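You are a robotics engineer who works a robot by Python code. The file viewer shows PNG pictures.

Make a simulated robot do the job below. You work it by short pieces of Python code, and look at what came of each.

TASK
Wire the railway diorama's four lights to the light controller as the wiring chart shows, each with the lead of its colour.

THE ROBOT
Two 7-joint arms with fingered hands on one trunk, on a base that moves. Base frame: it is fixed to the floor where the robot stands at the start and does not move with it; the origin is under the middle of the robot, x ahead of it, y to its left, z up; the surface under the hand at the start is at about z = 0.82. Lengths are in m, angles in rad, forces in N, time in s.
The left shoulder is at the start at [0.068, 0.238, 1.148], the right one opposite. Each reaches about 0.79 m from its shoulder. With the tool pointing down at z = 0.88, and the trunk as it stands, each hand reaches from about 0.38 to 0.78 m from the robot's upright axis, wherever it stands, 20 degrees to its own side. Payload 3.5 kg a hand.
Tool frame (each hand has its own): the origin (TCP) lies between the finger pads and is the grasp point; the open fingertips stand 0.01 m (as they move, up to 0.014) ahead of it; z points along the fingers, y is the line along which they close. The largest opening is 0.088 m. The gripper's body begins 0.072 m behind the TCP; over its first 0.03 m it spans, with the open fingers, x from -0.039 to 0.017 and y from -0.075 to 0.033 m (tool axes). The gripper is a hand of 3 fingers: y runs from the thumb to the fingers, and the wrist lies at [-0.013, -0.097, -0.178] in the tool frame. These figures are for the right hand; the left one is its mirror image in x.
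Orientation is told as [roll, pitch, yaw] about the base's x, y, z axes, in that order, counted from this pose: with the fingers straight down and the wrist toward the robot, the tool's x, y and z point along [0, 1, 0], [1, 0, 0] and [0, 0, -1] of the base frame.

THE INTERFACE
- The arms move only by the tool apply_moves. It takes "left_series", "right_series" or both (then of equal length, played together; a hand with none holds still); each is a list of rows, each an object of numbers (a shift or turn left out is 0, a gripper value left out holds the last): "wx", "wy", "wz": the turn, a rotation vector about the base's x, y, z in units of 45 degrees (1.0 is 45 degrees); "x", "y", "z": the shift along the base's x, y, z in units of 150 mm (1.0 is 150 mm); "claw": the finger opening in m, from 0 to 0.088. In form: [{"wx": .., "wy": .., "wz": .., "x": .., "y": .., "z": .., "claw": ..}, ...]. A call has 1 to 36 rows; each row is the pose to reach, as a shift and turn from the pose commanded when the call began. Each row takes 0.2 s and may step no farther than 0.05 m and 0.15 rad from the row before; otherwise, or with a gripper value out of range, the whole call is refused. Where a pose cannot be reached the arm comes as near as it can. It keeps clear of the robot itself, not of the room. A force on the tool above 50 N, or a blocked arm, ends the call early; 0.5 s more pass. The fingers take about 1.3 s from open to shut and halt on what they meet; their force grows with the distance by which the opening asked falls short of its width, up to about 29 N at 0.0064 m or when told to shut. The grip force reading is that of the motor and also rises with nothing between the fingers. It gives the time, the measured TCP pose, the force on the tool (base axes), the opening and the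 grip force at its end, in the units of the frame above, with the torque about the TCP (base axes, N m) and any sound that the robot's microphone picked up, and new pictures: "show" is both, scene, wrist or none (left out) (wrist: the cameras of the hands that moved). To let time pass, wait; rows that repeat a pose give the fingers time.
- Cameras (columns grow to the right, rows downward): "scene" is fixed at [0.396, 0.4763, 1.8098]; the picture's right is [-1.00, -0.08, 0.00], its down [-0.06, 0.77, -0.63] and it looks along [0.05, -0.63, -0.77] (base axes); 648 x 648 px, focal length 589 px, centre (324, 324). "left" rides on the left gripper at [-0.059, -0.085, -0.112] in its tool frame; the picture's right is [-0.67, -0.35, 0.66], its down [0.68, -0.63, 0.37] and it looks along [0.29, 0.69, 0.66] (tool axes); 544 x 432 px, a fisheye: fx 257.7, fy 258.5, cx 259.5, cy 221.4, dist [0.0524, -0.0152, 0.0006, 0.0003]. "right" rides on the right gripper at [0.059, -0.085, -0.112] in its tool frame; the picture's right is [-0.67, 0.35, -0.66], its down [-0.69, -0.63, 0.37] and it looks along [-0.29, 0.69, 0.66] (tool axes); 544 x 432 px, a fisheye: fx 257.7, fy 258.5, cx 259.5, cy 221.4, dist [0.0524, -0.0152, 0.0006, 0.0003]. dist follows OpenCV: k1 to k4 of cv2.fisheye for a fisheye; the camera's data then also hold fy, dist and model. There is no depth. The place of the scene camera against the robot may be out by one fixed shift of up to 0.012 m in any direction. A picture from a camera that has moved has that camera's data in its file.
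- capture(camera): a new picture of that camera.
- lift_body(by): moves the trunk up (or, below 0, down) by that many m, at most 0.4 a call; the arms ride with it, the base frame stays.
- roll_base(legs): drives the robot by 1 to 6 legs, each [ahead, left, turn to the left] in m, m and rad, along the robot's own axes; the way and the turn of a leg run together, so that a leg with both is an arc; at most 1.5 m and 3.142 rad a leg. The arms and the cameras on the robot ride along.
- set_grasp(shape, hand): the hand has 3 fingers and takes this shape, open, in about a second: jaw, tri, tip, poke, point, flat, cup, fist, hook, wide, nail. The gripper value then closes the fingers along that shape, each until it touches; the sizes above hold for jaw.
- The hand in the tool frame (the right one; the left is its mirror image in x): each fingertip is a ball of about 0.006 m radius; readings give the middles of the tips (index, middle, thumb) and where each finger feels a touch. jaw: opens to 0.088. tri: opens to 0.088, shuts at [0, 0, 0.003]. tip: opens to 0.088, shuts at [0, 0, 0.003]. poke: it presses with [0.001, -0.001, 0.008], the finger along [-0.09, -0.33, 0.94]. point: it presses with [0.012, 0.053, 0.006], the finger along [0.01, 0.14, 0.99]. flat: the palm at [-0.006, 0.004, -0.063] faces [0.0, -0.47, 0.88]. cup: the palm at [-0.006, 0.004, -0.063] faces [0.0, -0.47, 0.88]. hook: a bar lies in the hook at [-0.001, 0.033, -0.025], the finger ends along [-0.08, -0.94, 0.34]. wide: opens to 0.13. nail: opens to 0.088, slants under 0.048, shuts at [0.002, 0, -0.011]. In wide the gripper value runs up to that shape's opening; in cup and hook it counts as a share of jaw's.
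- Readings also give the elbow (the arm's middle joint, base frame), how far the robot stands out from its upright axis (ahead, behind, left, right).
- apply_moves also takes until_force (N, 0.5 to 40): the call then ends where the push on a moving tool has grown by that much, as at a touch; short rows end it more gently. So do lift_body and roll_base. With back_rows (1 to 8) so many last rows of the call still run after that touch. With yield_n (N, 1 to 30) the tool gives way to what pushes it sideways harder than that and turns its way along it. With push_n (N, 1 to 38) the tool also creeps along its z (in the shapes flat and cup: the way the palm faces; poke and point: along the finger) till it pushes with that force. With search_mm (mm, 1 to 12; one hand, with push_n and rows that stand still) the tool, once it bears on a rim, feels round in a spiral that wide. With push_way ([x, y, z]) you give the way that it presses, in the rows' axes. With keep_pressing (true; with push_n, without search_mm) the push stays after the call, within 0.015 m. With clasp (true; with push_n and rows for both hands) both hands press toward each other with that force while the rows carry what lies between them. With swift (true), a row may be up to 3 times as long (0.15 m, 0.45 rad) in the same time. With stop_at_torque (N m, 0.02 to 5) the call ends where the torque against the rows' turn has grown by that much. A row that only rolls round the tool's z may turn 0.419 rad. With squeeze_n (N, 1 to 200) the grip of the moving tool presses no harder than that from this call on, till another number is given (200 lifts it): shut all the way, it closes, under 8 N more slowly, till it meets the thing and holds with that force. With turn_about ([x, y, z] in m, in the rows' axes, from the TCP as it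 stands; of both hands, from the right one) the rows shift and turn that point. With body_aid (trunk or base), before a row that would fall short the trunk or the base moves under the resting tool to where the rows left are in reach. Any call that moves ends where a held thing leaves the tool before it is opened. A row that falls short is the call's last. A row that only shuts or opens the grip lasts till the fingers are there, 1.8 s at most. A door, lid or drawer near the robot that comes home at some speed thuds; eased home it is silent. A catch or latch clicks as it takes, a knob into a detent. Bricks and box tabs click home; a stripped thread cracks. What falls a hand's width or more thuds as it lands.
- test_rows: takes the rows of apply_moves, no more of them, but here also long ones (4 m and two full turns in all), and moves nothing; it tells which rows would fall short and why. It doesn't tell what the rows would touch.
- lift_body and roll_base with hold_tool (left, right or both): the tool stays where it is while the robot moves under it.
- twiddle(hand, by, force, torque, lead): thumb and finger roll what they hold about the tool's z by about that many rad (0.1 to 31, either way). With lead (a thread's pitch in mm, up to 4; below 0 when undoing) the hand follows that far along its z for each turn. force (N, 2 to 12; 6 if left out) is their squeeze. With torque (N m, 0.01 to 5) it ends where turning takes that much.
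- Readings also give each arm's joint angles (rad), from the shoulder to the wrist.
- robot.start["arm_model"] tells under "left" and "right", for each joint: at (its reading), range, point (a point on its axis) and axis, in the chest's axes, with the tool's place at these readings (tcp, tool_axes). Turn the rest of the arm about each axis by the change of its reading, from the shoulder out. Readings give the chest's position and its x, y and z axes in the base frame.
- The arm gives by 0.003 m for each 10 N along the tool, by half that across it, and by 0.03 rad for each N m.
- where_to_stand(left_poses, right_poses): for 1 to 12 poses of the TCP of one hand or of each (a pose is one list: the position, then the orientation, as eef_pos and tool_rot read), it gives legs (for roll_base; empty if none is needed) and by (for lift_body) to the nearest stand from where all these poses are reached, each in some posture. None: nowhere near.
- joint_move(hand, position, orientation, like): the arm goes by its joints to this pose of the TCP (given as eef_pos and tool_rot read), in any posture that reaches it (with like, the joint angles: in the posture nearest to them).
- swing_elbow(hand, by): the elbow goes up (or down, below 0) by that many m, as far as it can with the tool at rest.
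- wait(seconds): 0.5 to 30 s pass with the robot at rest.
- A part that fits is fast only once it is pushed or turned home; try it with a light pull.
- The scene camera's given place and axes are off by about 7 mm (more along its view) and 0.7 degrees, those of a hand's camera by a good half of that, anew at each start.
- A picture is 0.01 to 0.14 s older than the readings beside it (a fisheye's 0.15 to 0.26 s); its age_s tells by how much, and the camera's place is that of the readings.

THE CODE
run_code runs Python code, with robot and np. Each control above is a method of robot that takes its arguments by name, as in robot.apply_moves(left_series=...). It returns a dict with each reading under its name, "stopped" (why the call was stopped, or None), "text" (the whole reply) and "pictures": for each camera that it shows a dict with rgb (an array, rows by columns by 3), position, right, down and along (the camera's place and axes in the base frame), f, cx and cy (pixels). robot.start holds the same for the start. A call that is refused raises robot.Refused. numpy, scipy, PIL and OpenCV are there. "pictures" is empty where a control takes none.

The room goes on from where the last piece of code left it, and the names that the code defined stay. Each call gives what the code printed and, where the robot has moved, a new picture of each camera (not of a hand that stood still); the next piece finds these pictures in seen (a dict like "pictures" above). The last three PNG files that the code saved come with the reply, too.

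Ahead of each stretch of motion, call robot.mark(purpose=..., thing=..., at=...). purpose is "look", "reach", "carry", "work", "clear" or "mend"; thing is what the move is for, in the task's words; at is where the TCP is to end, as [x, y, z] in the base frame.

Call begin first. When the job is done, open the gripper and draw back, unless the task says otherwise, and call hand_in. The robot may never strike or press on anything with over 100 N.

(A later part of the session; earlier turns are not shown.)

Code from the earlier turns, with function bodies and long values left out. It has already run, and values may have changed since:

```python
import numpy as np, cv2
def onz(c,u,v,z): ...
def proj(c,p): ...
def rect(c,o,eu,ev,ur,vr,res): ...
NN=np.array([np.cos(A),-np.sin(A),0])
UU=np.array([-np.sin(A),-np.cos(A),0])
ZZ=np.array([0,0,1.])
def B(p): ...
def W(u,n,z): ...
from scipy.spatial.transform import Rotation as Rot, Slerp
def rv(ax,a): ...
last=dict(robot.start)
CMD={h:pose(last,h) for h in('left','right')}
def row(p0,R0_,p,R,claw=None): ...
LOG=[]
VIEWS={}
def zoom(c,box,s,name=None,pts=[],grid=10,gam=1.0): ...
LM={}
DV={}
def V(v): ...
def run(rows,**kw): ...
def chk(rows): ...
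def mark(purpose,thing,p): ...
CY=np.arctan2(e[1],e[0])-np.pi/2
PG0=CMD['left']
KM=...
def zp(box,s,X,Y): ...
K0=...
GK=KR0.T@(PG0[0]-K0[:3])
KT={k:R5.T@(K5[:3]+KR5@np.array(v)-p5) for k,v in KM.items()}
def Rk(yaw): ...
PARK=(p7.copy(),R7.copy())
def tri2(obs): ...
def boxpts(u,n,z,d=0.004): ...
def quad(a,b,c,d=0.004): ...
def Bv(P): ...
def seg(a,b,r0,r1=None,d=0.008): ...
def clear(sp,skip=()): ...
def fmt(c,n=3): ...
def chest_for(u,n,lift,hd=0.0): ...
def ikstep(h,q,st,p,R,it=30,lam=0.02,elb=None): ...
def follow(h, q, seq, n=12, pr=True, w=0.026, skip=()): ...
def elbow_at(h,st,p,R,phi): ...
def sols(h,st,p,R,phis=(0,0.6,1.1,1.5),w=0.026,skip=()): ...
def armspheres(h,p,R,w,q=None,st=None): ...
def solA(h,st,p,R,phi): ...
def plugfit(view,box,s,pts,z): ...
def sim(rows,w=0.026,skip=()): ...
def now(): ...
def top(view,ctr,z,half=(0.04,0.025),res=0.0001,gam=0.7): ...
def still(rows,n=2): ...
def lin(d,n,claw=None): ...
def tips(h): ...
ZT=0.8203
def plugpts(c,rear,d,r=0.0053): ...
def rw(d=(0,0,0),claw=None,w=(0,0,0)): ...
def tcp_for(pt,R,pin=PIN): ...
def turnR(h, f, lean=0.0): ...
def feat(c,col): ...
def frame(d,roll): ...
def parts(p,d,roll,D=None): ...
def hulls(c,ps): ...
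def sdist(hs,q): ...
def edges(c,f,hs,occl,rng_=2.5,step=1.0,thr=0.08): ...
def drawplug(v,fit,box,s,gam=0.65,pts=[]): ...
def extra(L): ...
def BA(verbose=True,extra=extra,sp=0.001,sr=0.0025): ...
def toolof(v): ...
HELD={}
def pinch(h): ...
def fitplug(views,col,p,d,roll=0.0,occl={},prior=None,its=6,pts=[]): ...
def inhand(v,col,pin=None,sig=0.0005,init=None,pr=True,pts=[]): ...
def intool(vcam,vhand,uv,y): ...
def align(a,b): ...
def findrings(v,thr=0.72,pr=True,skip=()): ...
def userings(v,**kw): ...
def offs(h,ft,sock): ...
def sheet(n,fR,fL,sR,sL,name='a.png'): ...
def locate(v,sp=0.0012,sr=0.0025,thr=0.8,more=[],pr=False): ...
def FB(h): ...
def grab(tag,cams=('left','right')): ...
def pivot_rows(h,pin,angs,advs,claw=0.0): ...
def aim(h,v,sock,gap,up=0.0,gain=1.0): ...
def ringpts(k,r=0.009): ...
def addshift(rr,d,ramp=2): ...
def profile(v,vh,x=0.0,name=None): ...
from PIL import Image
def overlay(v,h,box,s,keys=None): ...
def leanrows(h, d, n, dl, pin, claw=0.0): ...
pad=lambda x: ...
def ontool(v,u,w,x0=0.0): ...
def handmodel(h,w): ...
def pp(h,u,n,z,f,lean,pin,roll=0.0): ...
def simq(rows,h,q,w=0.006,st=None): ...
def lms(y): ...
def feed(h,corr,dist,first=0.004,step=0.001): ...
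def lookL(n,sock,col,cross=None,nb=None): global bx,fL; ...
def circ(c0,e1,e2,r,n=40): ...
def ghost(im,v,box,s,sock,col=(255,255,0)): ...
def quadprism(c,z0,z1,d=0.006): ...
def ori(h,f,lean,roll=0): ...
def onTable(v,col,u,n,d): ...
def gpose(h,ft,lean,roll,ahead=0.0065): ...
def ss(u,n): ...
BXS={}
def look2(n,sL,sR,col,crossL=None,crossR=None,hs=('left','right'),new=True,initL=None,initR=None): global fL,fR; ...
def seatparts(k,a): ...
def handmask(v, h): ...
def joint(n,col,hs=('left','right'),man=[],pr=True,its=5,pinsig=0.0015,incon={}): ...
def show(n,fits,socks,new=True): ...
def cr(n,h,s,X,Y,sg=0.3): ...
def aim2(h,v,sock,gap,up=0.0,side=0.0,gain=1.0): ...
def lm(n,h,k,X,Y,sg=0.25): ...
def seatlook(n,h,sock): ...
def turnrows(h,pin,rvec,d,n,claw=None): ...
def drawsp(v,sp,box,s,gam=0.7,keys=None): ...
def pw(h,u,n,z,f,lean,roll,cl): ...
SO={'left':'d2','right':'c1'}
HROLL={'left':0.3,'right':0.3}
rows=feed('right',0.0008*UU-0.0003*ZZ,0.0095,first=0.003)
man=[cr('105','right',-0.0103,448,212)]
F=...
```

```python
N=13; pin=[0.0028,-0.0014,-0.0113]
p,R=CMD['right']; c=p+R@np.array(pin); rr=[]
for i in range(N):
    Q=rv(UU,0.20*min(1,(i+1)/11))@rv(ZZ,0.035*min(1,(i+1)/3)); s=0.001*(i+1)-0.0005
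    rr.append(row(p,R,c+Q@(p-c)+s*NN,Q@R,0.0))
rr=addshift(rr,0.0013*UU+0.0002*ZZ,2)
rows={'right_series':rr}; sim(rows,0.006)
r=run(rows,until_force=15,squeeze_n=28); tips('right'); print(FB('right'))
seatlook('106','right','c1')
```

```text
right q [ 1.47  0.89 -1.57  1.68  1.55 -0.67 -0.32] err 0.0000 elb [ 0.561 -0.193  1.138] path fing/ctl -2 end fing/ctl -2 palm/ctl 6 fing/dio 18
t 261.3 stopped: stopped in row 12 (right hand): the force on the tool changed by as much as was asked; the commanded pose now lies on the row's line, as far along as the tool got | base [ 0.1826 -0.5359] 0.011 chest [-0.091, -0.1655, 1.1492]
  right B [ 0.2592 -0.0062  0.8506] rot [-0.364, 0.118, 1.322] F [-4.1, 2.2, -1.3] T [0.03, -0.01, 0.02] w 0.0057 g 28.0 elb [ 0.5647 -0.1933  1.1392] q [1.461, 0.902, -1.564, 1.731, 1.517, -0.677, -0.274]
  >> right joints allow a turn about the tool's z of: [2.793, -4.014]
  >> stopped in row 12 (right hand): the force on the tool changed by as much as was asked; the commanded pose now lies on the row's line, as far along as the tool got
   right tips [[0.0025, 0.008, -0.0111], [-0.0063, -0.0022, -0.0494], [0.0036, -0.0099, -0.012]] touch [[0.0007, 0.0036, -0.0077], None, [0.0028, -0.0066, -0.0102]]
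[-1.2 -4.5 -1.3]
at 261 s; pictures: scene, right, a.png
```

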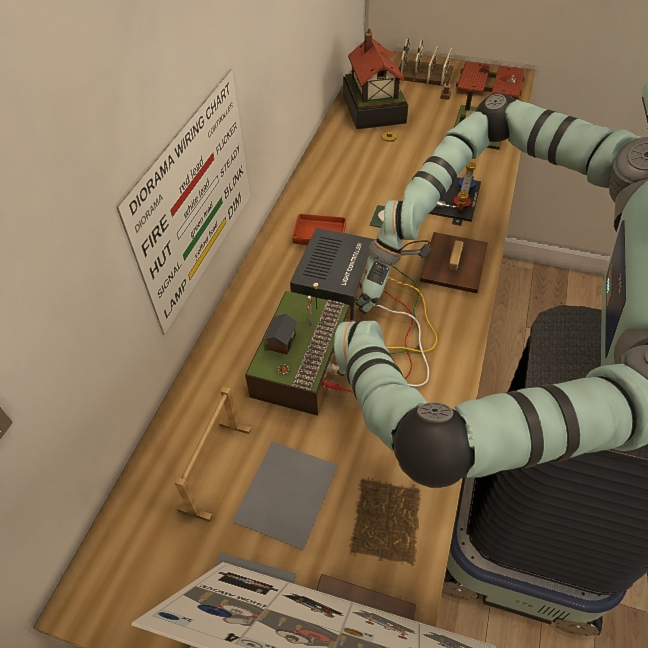

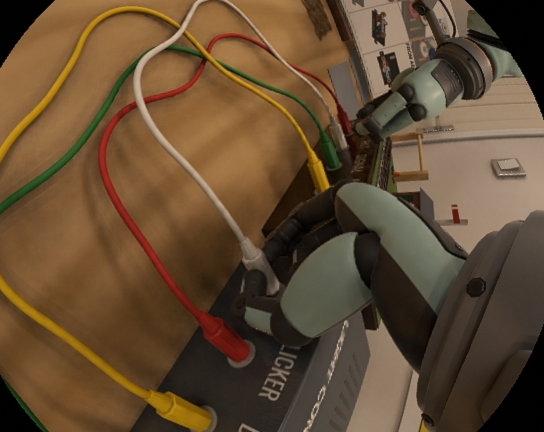

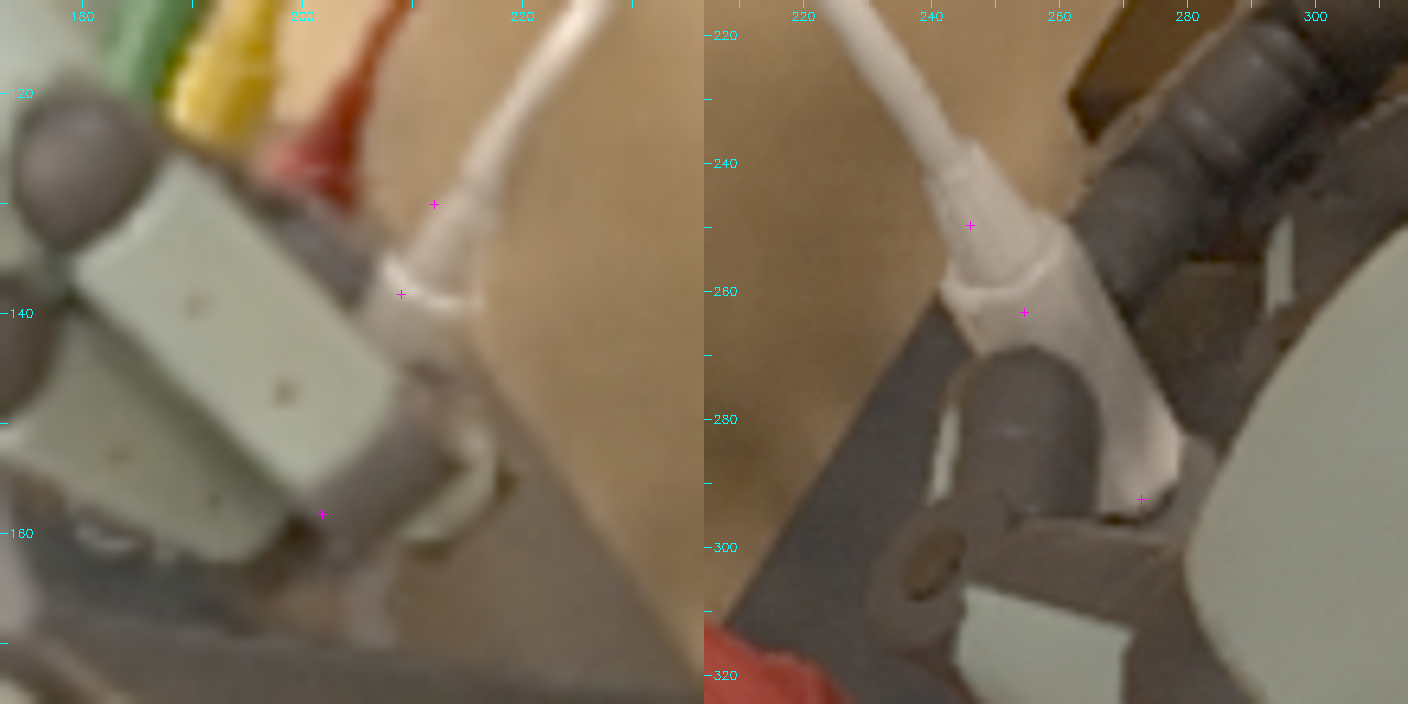

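```python
u,w=proj(V('L106'),LM['c1']-0.0131*NN); BXS['right']=(int(u)-32,int(w)-36,int(u)+32,int(w)+28); print(BXS)
HELD['right']=(np.array([0.013,0.0,-0.0115]),np.array([-0.97,-0.06,0.22]))
man=[cr('106','right',-0.0103,478,190),cr('106','right',0.0,428,288,0.5)]
for i in range(2): F=joint('106','white',hs=('right',),man=man,possig=0.003,dirsig=0.15,pr=i==1,incon={'right':'c1'})
show('106',F,SO,new=False)
ft=F['right']; p,R=toolof('R106'); print('pinch world - axis',np.round((B(p+R@pinch('right'))-B(LM['c1']))*1000,1)); 
t=np.array(last['right_fingertips']); print('tips',np.round((B(p+R@t[0])-B(LM['c1']))*1000,1),np.round((B(p+R@t[2])-B(LM['c1']))*1000,1))
```

```text
{'left': (307, 100, 371, 164), 'right': (173, 112, 237, 176)}
dv [ 0.   0.8 -1.7 -0.3  0.3 -1.2  1.6 -1.9 -2.2  2.6  0.6  0.4] rings {'L106': [], 'R106': []} edges [('L106', 'd1', 117), ('L106', 'c2', 24), ('L106', 'd3', 63), ('L106', 'c4', 26), ('L106', 'd4', 57), ('L106', 'c3', 27), ('R106', 'd1', 62), ('R106', 'c2', 154), ('R106', 'd3', 93), ('R106', 'd4', 69), ('R106', 'right', 113)] bias [0.02 0.12]
right rear [ 15.6   2.7 -16. ] dir [-0.952 -0.084  0.295] roll -0.49
right tip - socket (u,n,z) mm [0.6 4.7 0.5] dir [0.092 0.071]
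  pinch - axis [ -1.8 -21.3  -1.4]
pinch world - axis [  2.1 -13.9  -3.1]
tips [ -7.6 -15.2  -2.5] [ 10.1 -16.9   0.1]
at 261 s; pictures: a.png
```

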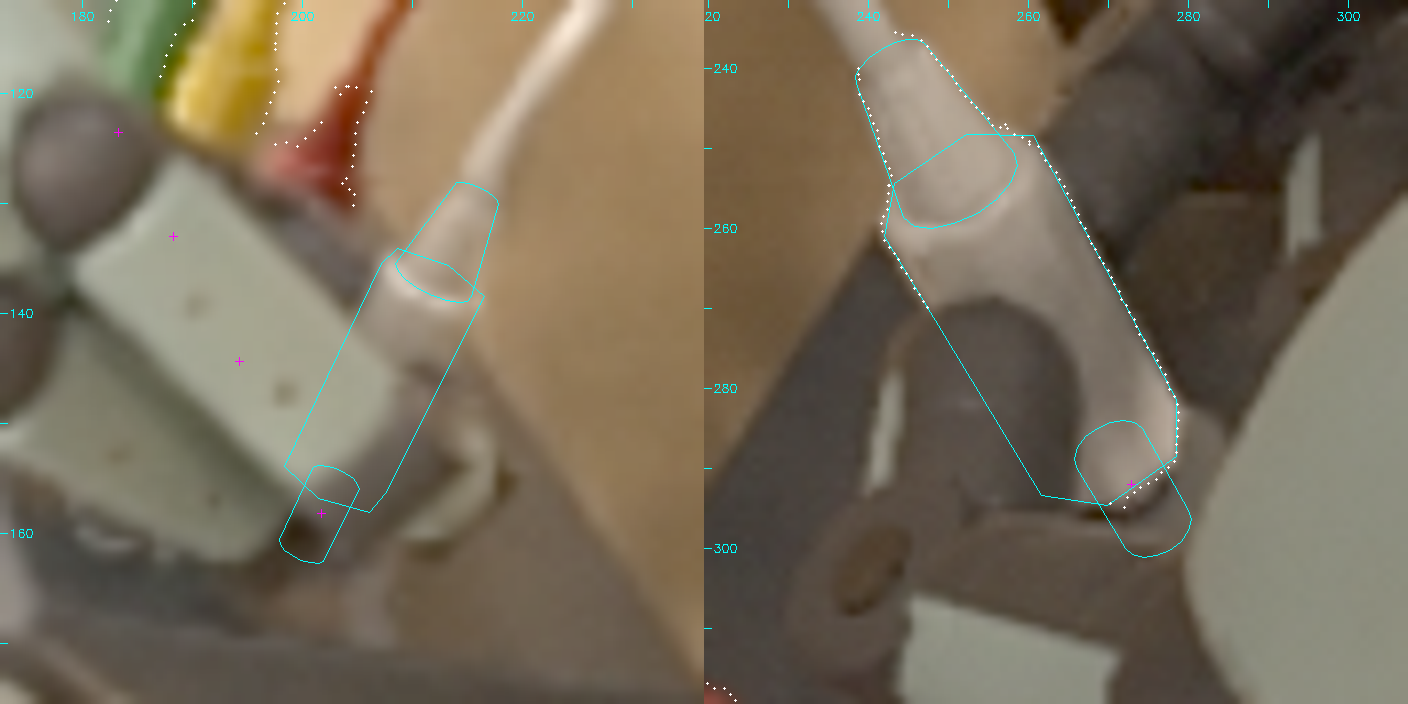

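```python
mark('work','white lead into STEADY',CMD['right'][0]+0.005*NN)
pin=[0.002,-0.0014,-0.0095]
p,R=CMD['right']; c=p+R@np.array(pin); rr=[]
advs=[0,0.0005]+[0.0005+0.001*(i+1) for i in range(10)]
for i,s in enumerate(advs):
    Q=rv(UU,0.10*min(1,(i+1)/7))@rv(ZZ,0.03*min(1,(i+1)/2))
    rr.append(row(p,R,c+Q@(p-c)+s*NN,Q@R,0.0))
rr=addshift(rr,0.0018*UU+0.0015*ZZ,2)
rows={'right_series':rr}; sim(rows,0.006)
r=run(rows,until_force=15,squeeze_n=29); tips('right'); print(FB('right'))
seatlook('107','right','c1')
```

```text
right q [ 1.44  0.91 -1.55  1.73  1.39 -0.64 -0.28] err 0.0000 elb [ 0.569 -0.196  1.134] path fing/ctl -2 end fing/ctl -2 palm/ctl 8 fing/dio 20
t 264.1 stopped: None | base [ 0.1826 -0.5361] 0.009 chest [-0.0944, -0.1648, 1.1499]
  right B [ 0.2596 -0.0016  0.8507] rot [-0.465, 0.12, 1.346] F [-18.1, 6.8, -4.9] T [-0.01, -0.06, 0.12] w 0.0058 g 28.8 elb [ 0.5692 -0.2031  1.1307] q [1.429, 0.915, -1.546, 1.756, 1.361, -0.642, -0.253]
  >> right joints allow a turn about the tool's z of: [2.618, -4.538]
  >> heard: snap
   right tips [[0.0031, 0.0079, -0.0105], [-0.0063, -0.0022, -0.0494], [0.0036, -0.0099, -0.012]] touch [[0.0004, 0.005, -0.0081], None, [0.0035, -0.0064, -0.01]]
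[ -2.5 -19.2  -4.9]
at 264 s; pictures: scene, right, a.png
```

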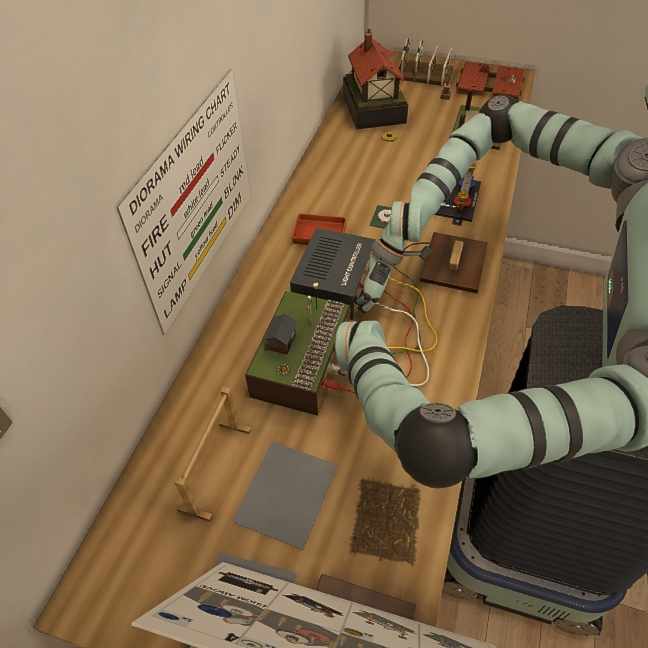

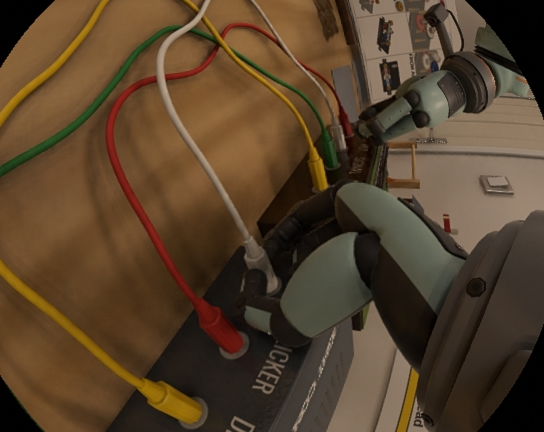

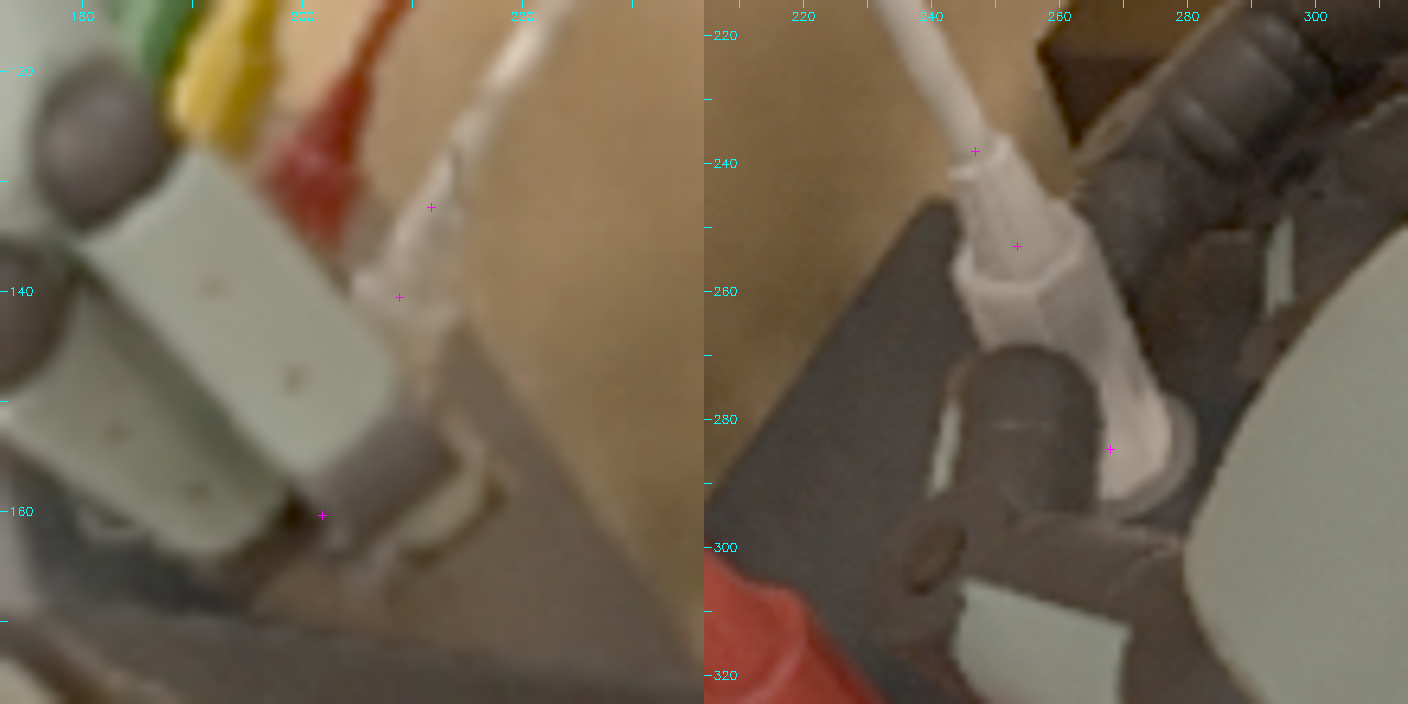

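```python
mark('work','white lead in STEADY, light pull',CMD['right'][0]-0.004*NN)
rows=still({'right_series':[rw(-NN*s,0.0) for s in(0.003,0.0065,0.0095,0.0118)]},2)
r=run(rows,squeeze_n=29); tips('right'); print(FB('right'), r.get('right_mean force'))
seatlook('108','right','c1')
```

```text
t 265.4 stopped: None | base [ 0.1826 -0.5358] 0.011 chest [-0.0898, -0.1656, 1.1497]
  right B [ 0.2619 -0.0035  0.8508] rot [-0.466, 0.12, 1.339] F [3.1, 1.1, -3.8] T [0.05, 0.06, -0.02] w 0.0038 g 28.7 elb [ 0.5737 -0.2006  1.1304] q [1.422, 0.932, -1.539, 1.794, 1.316, -0.658, -0.201]
  >> right joints allow a turn about the tool's z of: [2.618, -4.538]
   right tips [[0.0031, 0.0079, -0.0105], [-0.0063, -0.0022, -0.0494], [0.0021, -0.0095, -0.0124]] touch [[0.0014, 0.0051, -0.0088], None, [0.0013, -0.0059, -0.0098]]
[-1.8  2.8 -3.8] [3.22, -0.36, -3.76]
at 265 s; pictures: scene, a.png
```

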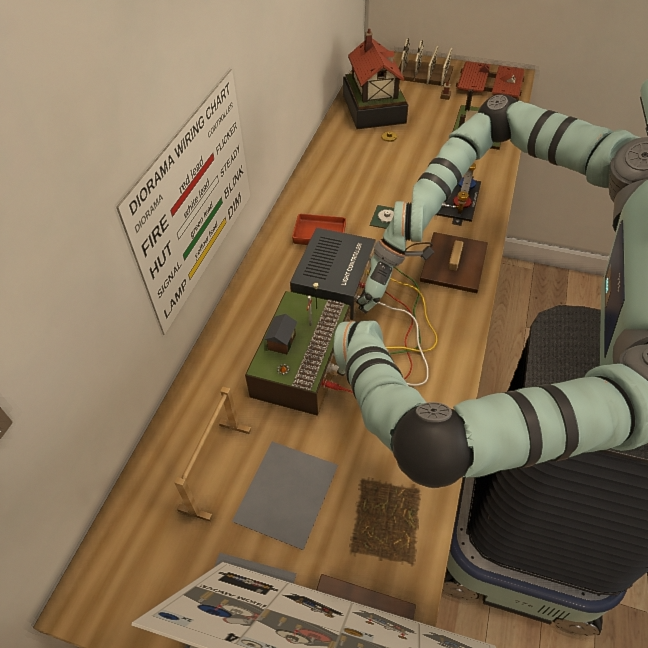

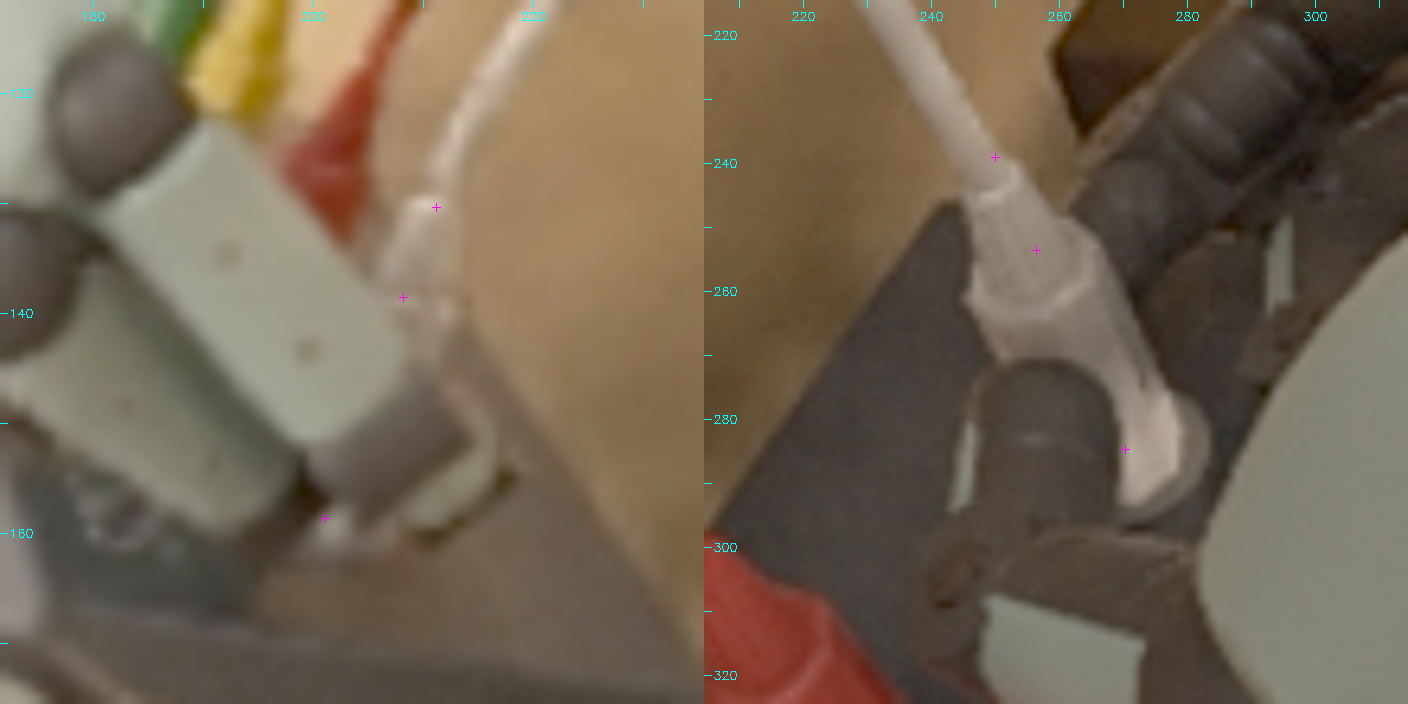

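```python
print('GK',GK); print('KM',KM); print('KT',KT); print('K0',K0); print('PG0',PG0); print('PARK',PARK); print(CY)
zoom(V('S0'),(280,170,500,490),4,'a.png',gam=0.8,grid=20)
ims=[VIEWS[k]['rgb'] for k in ['S%d'%i for i in range(1,13)]]
Image.fromarray(np.vstack([np.hstack(ims[i:i+4]) for i in (0,4,8)])).resize((1944,1458)).save('b.png')
print([k for k in VIEWS if k[0]!='S'][:60])
```

```text
GK [ 0.1361 -0.0019  0.241 ]
KM {'FL': [0, 0.21, 0.002], 'FR': [0, -0.21, 0.002], 'BL': [0.19, 0.21, 0.003], 'BR': [0.19, -0.21, 0.003], 'TL': [0.15, 0.21, 0.263], 'TR': [0.15, -0.21, 0.263]}
KT {'FL': array([0.2139, 0.031 , 0.2718]), 'FR': array([-0.2061,  0.0309,  0.2764]), 'BL': array([0.2126, 0.183 , 0.1579]), 'BR': array([-0.2074,  0.1829,  0.1625]), 'TL': array([ 0.2106, -0.0039, -0.0271]), 'TR': array([-0.2094, -0.004 , -0.0225])}
K0 [ 0.2304 -0.1874  0.8229  0.0032 -0.0002 -0.3046]
PG0 (array([ 0.3595, -0.2308,  1.0638]), array([[ 0.3003,  0.8269, -0.4755],
       [ 0.9538, -0.2585,  0.1529],
       [ 0.0035, -0.4995, -0.8663]]))
PARK (array([0.4153, 0.3763, 1.0811]), array([[-0.9735,  0.1976, -0.1153],
       [ 0.2287,  0.8445, -0.4842],
       [ 0.0017, -0.4977, -0.8673]]))
-0.3061863753069698
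['R0', 'L0', 'R1', 'L1', 'R2', 'L2', 'R3', 'L3', 'R4', 'L4', 'R5', 'L5', 'R6', 'L6', 'R7', 'L7', 'R8', 'L8', 'R9', 'L9', 'R10', 'L10', 'R11', 'L11', 'R12', 'L12', 'R13', 'L13', 'R14', 'L14', 'R15', 'L15', 'R16', 'L16', 'R17', 'L17', 'R18', 'L18', 'R19', 'L19', 'R20', 'L20', 'R21', 'L21', 'R22', 'L22', 'L23', 'R23', 'L24', 'R24', 'L25', 'R25', 'L26', 'R26', 'L27', 'R27', 'L28', 'R28', 'L29', 'R29']
at 265 s; pictures: a.png, b.png
```

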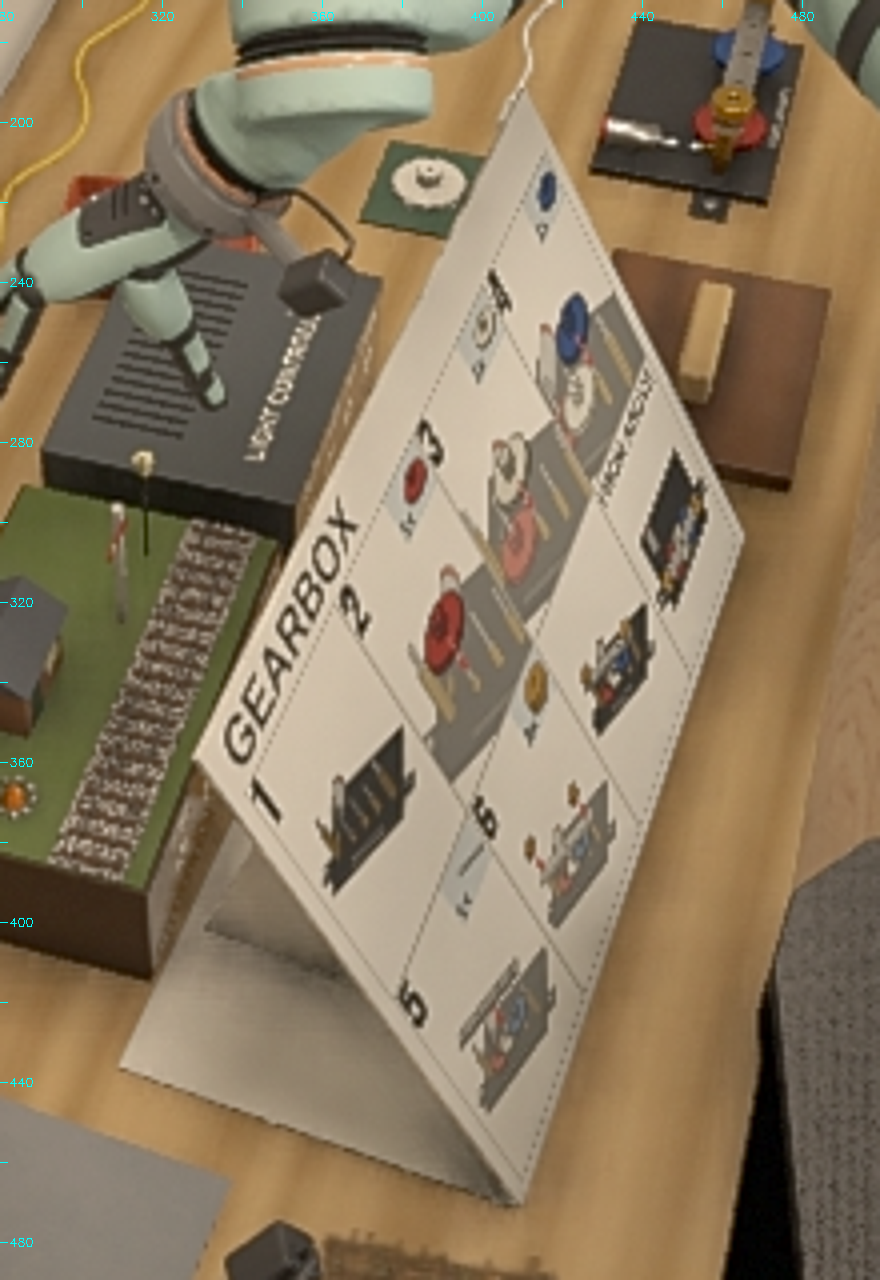

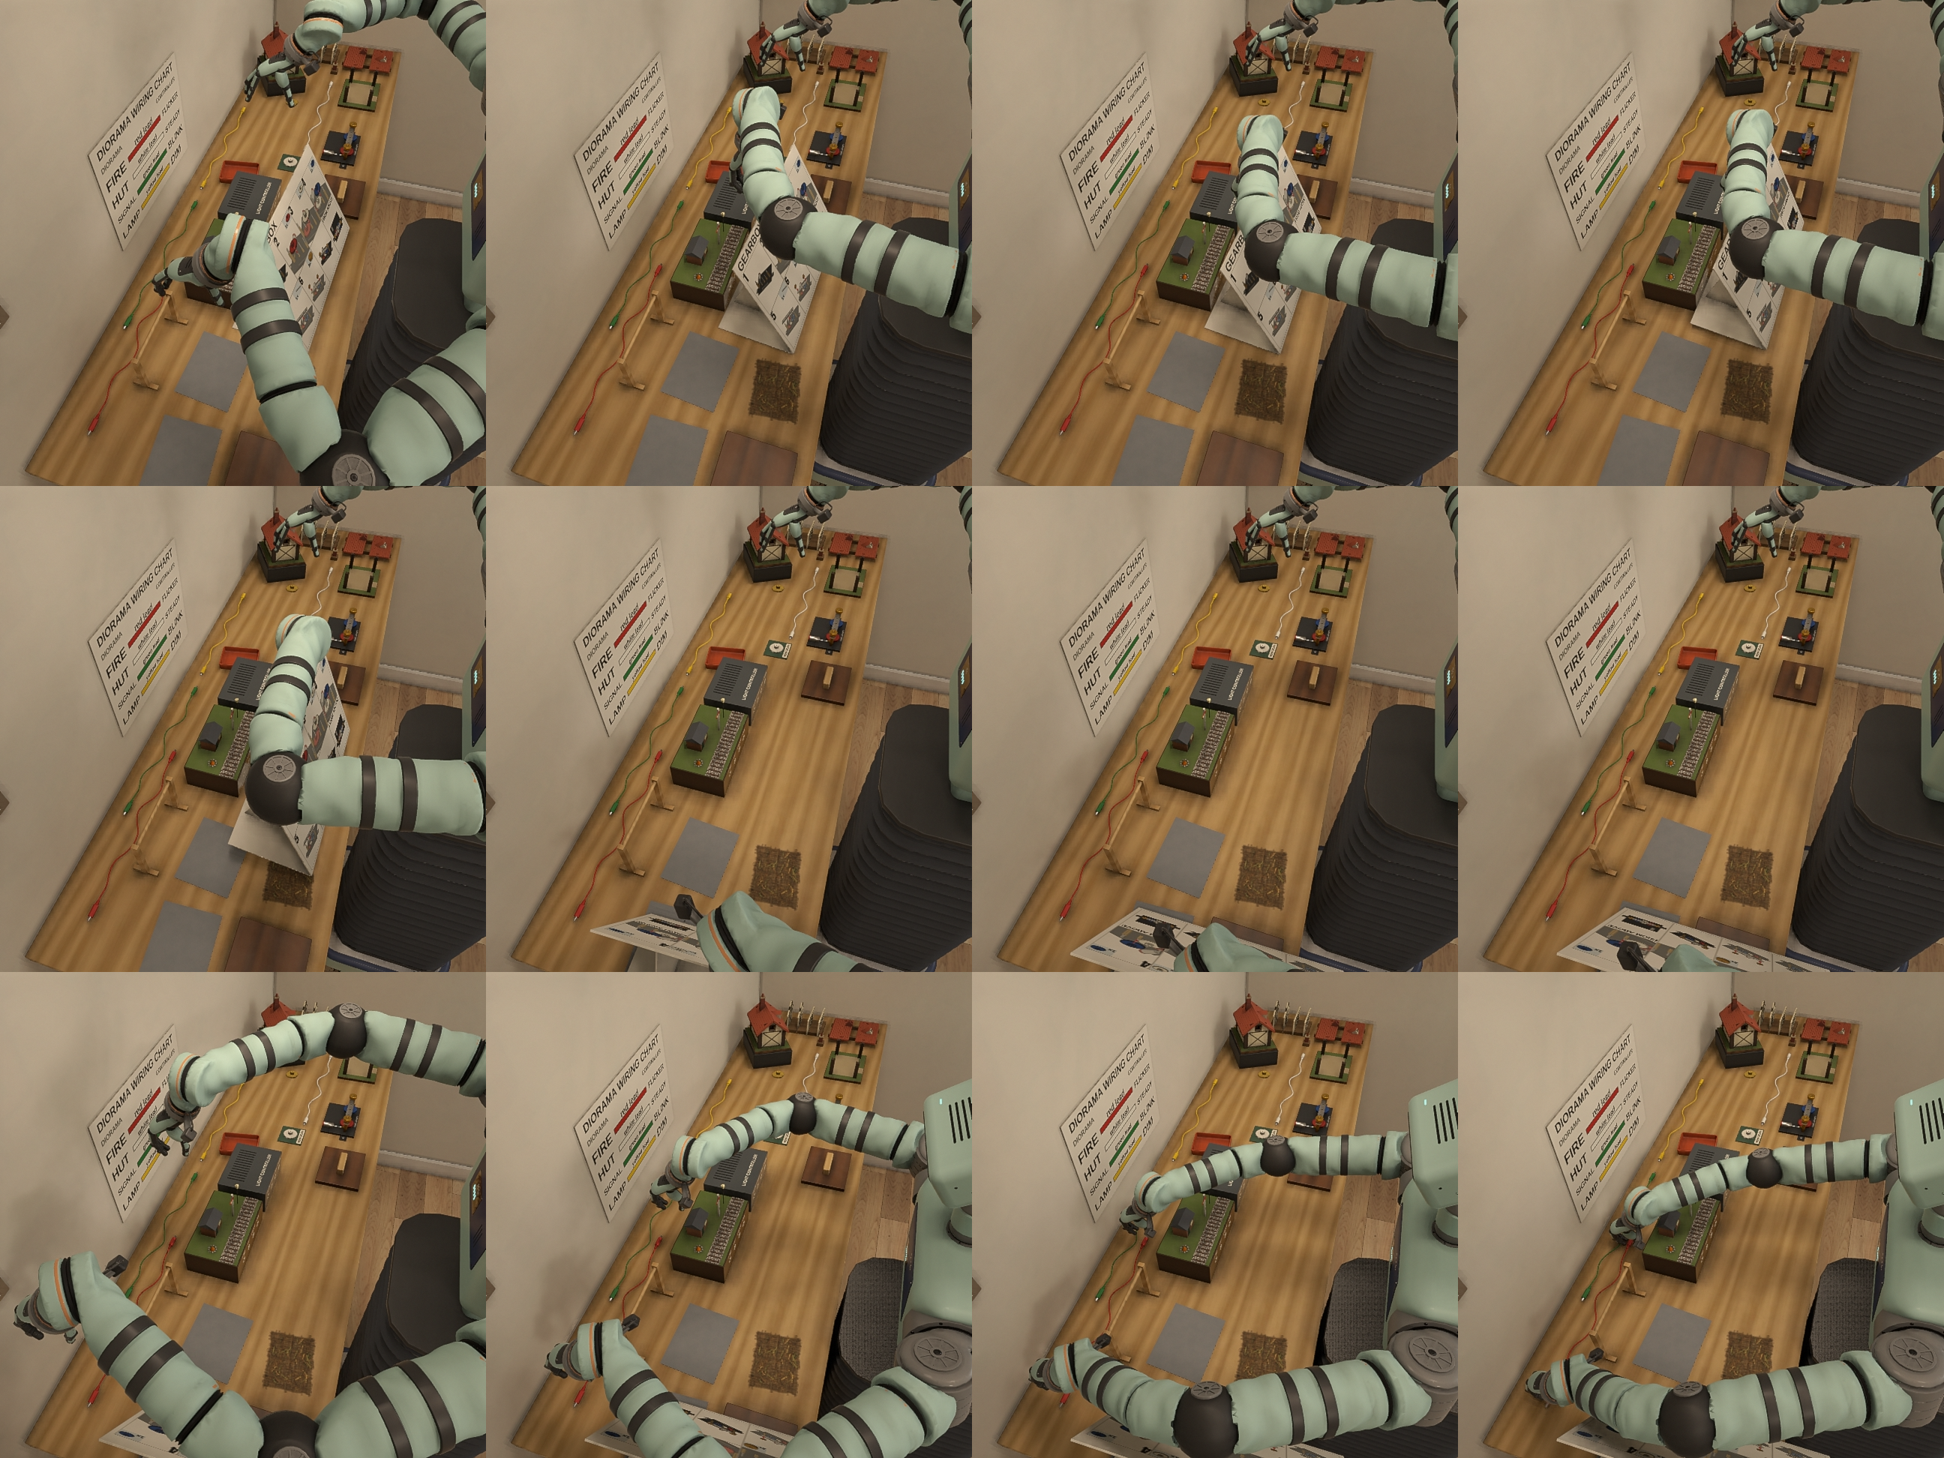

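```python
grab('108',('scene',))
c=V('S108')
im=rect(c,W(0.15,-0.12,ZT+0.003),UU,NN,(-0.45,0.45),(-0.22,0.2),0.0006).copy()
def px(u,n): return (int((u-0.15+0.45)/0.0006),int((0.2-(n+0.12))/0.0006))
Rk=Rot.from_rotvec(K0[3:]).as_matrix(); cor={k:B(K0[:3]+Rk@np.array(v)) for k,v in KM.items()}; print(cor)
cv2.polylines(im,[np.array([px(*cor[k][:2]) for k in('FL','FR','BR','BL')])],True,(0,255,255),1)
for n in np.arange(-0.3,0.05,0.05): cv2.putText(im,'%d'%round(n*1000),(2,px(0,n)[1]+4),0,0.5,(0,255,255),1)
for u in np.arange(-0.25,0.6,0.05): cv2.putText(im,'%d'%round(u*1000),(px(u,0)[0]-12,14),0,0.45,(0,255,255),1)
Image.fromarray(im).save('a.png')
c=V('S93'); P=[]
for f in(0.15,0.2,0.25):
    for z in(0.3,0.6,0.83,0.95): P.append(W(0.8865-0.2,-0.528+f,z))
zoom(c,(460,100,648,430),4,'b.png',pts=P,gam=0.55,grid=20)
c=V('S8'); zoom(V('L108'),(0,0,544,432),2,'c.png',gam=0.7,grid=0);
```

```text
{'FL': array([-0.077 , -0.1857,  0.8256]), 'FR': array([ 0.3419, -0.2161,  0.8242]), 'BL': array([-0.0632,  0.0038,  0.8265]), 'BR': array([ 0.3557, -0.0266,  0.8251]), 'TL': array([-0.0653, -0.036 ,  1.0865]), 'TR': array([ 0.3536, -0.0665,  1.0852])}
at 265 s; pictures: a.png, b.png, c.png
```

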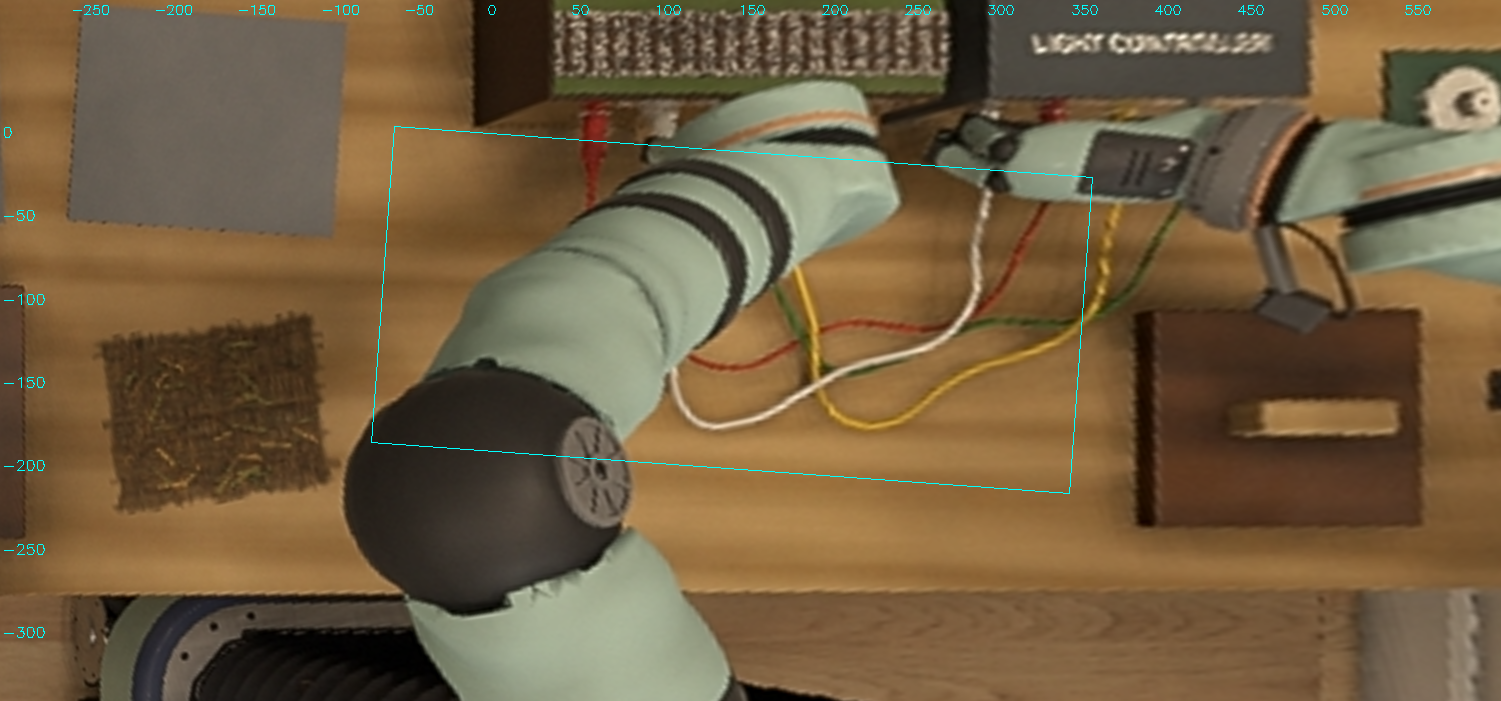

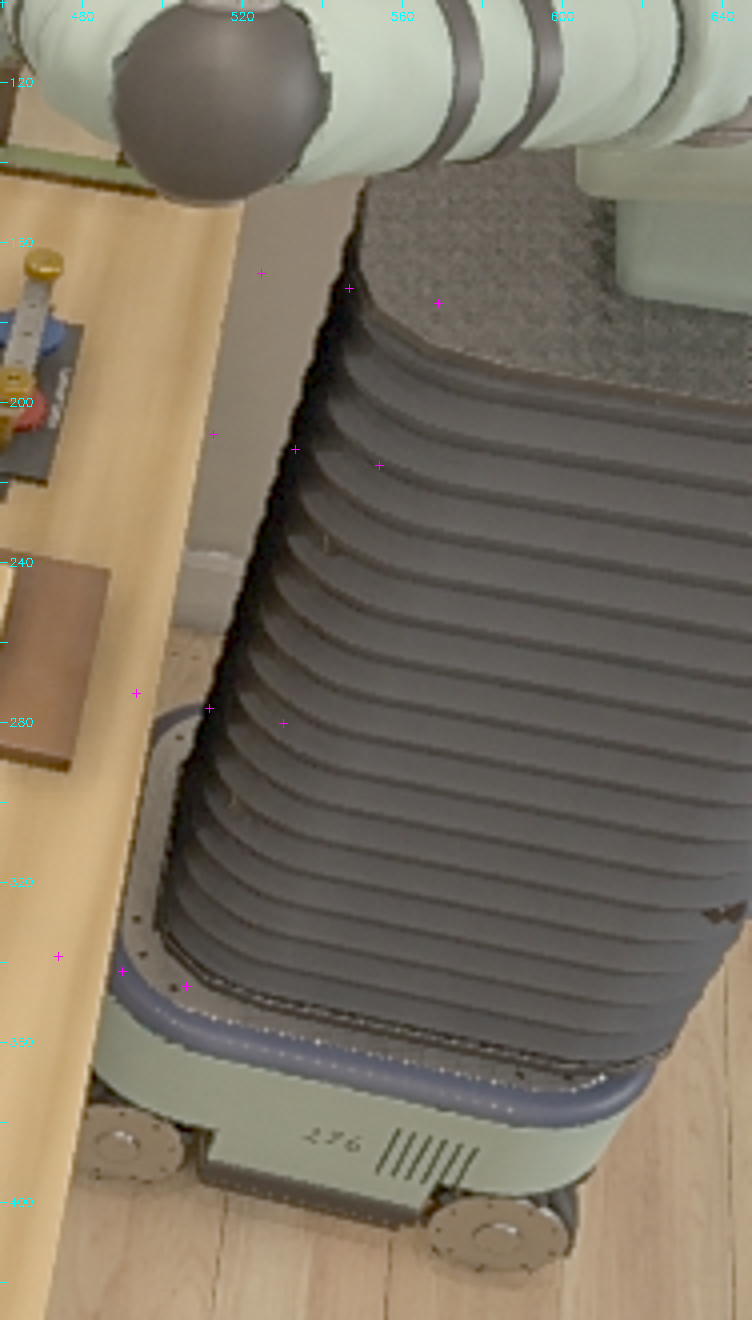

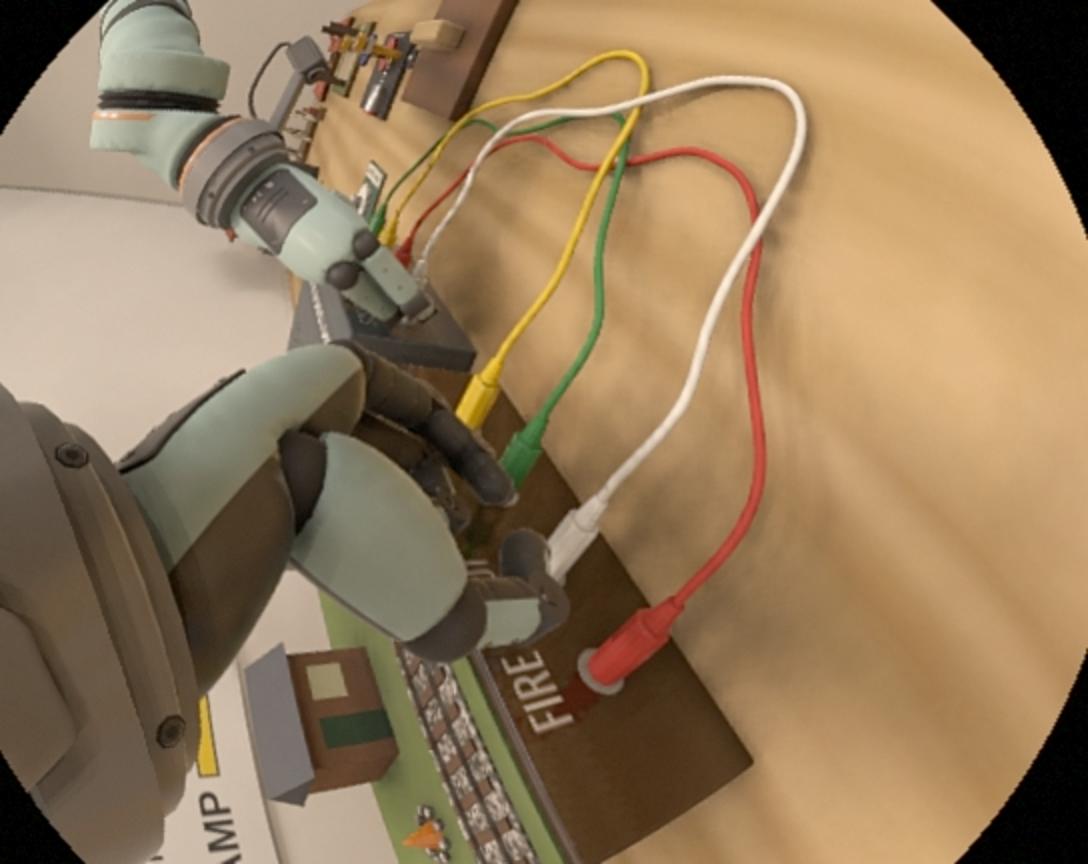

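```python
ks=['R0','L0','R1','L1','R2','L2','R3','L3','R4','R5','L5','R6']
ims=[VIEWS[k]['rgb'].copy() for k in ks]
for im,k in zip(ims,ks): cv2.putText(im,k,(5,20),0,0.7,(0,255,255),2)
Image.fromarray(np.vstack([np.hstack(ims[i:i+3]) for i in (0,3,6,9)])).save('a.png')
c=V('S0'); p=onz(c,331,402.3,0.826); print(B(p), Rk.T@(p-K0[:3]))
p=onz(c,364,413,0.826); print(B(p), Rk.T@(p-K0[:3]))
for l in LOG[:12]: print([x for x in l.split('\n') if x.startswith(('clock','left_eef','left_tool','left_touch','left_width','left_ft','left_torque','left_joint','left_finger_f','heard','stopped'))])
```

```text
[ 0.0169 -0.0131  0.826 ] [0.1789 0.1289 0.0028]
[ 0.0129 -0.0793  0.826 ] [0.1126 0.128  0.0027]
['clock: 7.1', 'left_eef_pos: [0.3952, -0.2378, 1.1171]', 'left_tool_rot: [0.001, 0.524, -0.304]', 'left_ft_force: [0.0, -0.4, -1.2]', 'left_torque: [-0.01, 0.0, 0.01]', 'left_width: 0.0447', 'left_finger_force: 0.0', 'left_joint angles: [1.478, 0.138, -1.166, 1.114, 1.888, -1.904, 1.763]']
['clock: 11.1', 'left_eef_pos: [0.3595, -0.2308, 1.0638]', 'left_tool_rot: [0.004, 0.523, -0.303]', 'left_ft_force: [0.0, 0.5, -1.4]', 'left_torque: [0.0, -0.06, 0.02]', 'left_width: 0.0', 'left_finger_force: 28.9', 'left_touch: [[-0.005, 0.0002, 0.0045], [0.0104, 0.0003, 0.0034], [0.0005, -0.0029, 0.0016]]', 'left_joint angles: [1.375, 0.15, -1.223, 1.272, 1.791, -1.859, 1.869]']
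['clock: 13.0', 'left_eef_pos: [0.353, -0.2297, 1.0777]', 'left_tool_rot: [0.002, 0.521, -0.302]', 'left_ft_force: [-0.4, -0.4, -2.6]', 'left_torque: [-0.02, -0.06, 0.02]', 'left_width: 0.0', 'left_finger_force: 29.1', 'left_touch: [[-0.0058, -0.0004, 0.0037], [0.0079, -0.0011, 0.0024], [0.0005, -0.0038, 0.002]]', 'left_joint angles: [1.4, 0.164, -1.222, 1.312, 1.827, -1.881, 1.911]']
['clock: 15.5', 'left_eef_pos: [0.3371, -0.1181, 1.1184]', 'left_tool_rot: [-0.006, 0.517, -0.268]', 'left_ft_force: [-0.9, -0.6, -3.2]', 'left_torque: [0.0, -0.09, 0.02]', 'left_width: 0.0', 'left_finger_force: 29.0', 'left_touch: [[-0.0047, -0.0006, 0.0038], [0.0085, -0.001, 0.0036], [-0.0002, -0.0043, 0.0018]]', 'left_joint angles: [1.384, 0.565, -1.229, 1.857, 1.972, -1.93, 2.131]']
['clock: 22.1', 'left_eef_pos: [0.4092, 0.3495, 1.1034]', 'left_tool_rot: [0.002, 0.517, 1.34]', 'left_ft_force: [-0.4, 0.4, -2.8]', 'left_torque: [0.1, 0.0, -0.04]', 'left_width: 0.0', 'left_finger_force: 28.9', 'left_touch: [[-0.005, -0.0009, 0.0037], [0.0102, -0.0006, 0.0032], [0.0, -0.0042, 0.0023]]', 'left_joint angles: [0.691, 1.874, -1.019, 1.981, 2.007, -1.415, 2.346]']
['clock: 24.5', 'left_eef_pos: [0.4153, 0.3763, 1.0811]', 'left_tool_rot: [0.002, 0.521, 1.341]', 'left_ft_force: [1.1, 0.2, -0.2]', 'left_torque: [-0.01, -0.06, -0.03]', 'left_width: 0.0', 'left_finger_force: 28.8', 'left_touch: [[-0.0044, -0.0008, 0.0031], [0.0103, -0.0009, 0.0017], [0.0006, -0.0029, 0.0021]]', 'left_joint angles: [0.642, 1.857, -1.045, 1.89, 1.979, -1.335, 2.232]', "stopped in row 7 (left hand): the force on the tool changed by as much as was asked; the commanded pose now lies on the row's line, as far along as the tool got"]
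['clock: 27.6', 'left_eef_pos: [0.4214, 0.4122, 1.1453]', 'left_tool_rot: [0.003, 0.521, 1.341]', 'left_ft_force: [-0.5, 0.1, -0.2]', 'left_torque: [-0.01, 0.0, 0.01]', 'left_width: 0.0438', 'left_finger_force: 0.1', 'left_joint angles: [0.691, 1.955, -0.993, 1.787, 2.175, -1.466, 2.087]']
['clock: 36.0', 'left_eef_pos: [0.6807, 0.1557, 1.1816]', 'left_tool_rot: [0.074, 0.002, -0.229]', 'left_ft_force: [-0.6, 0.2, -0.1]', 'left_torque: [-0.01, -0.03, -0.01]', 'left_width: 0.0327', 'left_finger_force: 0.0', 'left_joint angles: [1.121, 0.96, -0.749, 1.223, 1.422, -1.45, 0.815]']
['clock: 46.1', 'left_eef_pos: [0.7491, 0.2029, 0.8904]', 'left_tool_rot: [0.086, -0.001, -0.229]', 'left_ft_force: [-0.3, -0.3, -1.1]', 'left_torque: [-0.01, 0.01, -0.01]', 'left_width: 0.0218', 'left_finger_force: 0.1', 'left_joint angles: [1.728, 0.972, -2.065, 1.115, 1.745, -0.565, 0.796]']
['clock: 47.3', 'left_eef_pos: [0.7451, 0.2052, 0.8379]', 'left_tool_rot: [0.075, -0.004, -0.231]', 'left_ft_force: [-0.4, -0.9, 0.0]', 'left_torque: [0.01, -0.01, -0.03]', 'left_width: 0.0218', 'left_finger_force: 0.0', 'left_joint angles: [1.616, 0.916, -2.058, 1.045, 1.672, -0.469, 0.813]']
['clock: 49.3', 'left_eef_pos: [0.7462, 0.2043, 0.8304]', 'left_tool_rot: [0.075, -0.004, -0.231]', 'left_ft_force: [0.5, 0.2, -0.4]', 'left_torque: [-0.01, -0.03, 0.02]', 'left_width: 0.0226', 'left_finger_force: 0.2', 'left_touch: [[-0.0078, 0.0167, 0.0097], -, -]', 'left_joint angles: [1.614, 0.895, -2.086, 1.026, 1.689, -0.443, 0.806]', "stopped in row 8 (left hand): the force on the tool changed by as much as was asked; the commanded pose now lies on the row's line, as far along as the tool got"]
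['clock: 50.7', 'left_eef_pos: [0.7474, 0.2047, 0.8326]', 'left_tool_rot: [0.073, -0.005, -0.23]', 'left_ft_force: [0.1, 0.8, 5.6]', 'left_torque: [-0.03, 0.01, 0.03]', 'left_width: 0.0104', 'left_finger_force: 17.6', 'left_touch: [[-0.006, 0.0063, 0.0033], [0.0075, 0.0066, 0.0046], [-0.002, -0.0023, 0.0025]]', 'left_joint angles: [1.611, 0.892, -2.077, 1.014, 1.702, -0.449, 0.791]']
at 265 s; pictures: a.png
```

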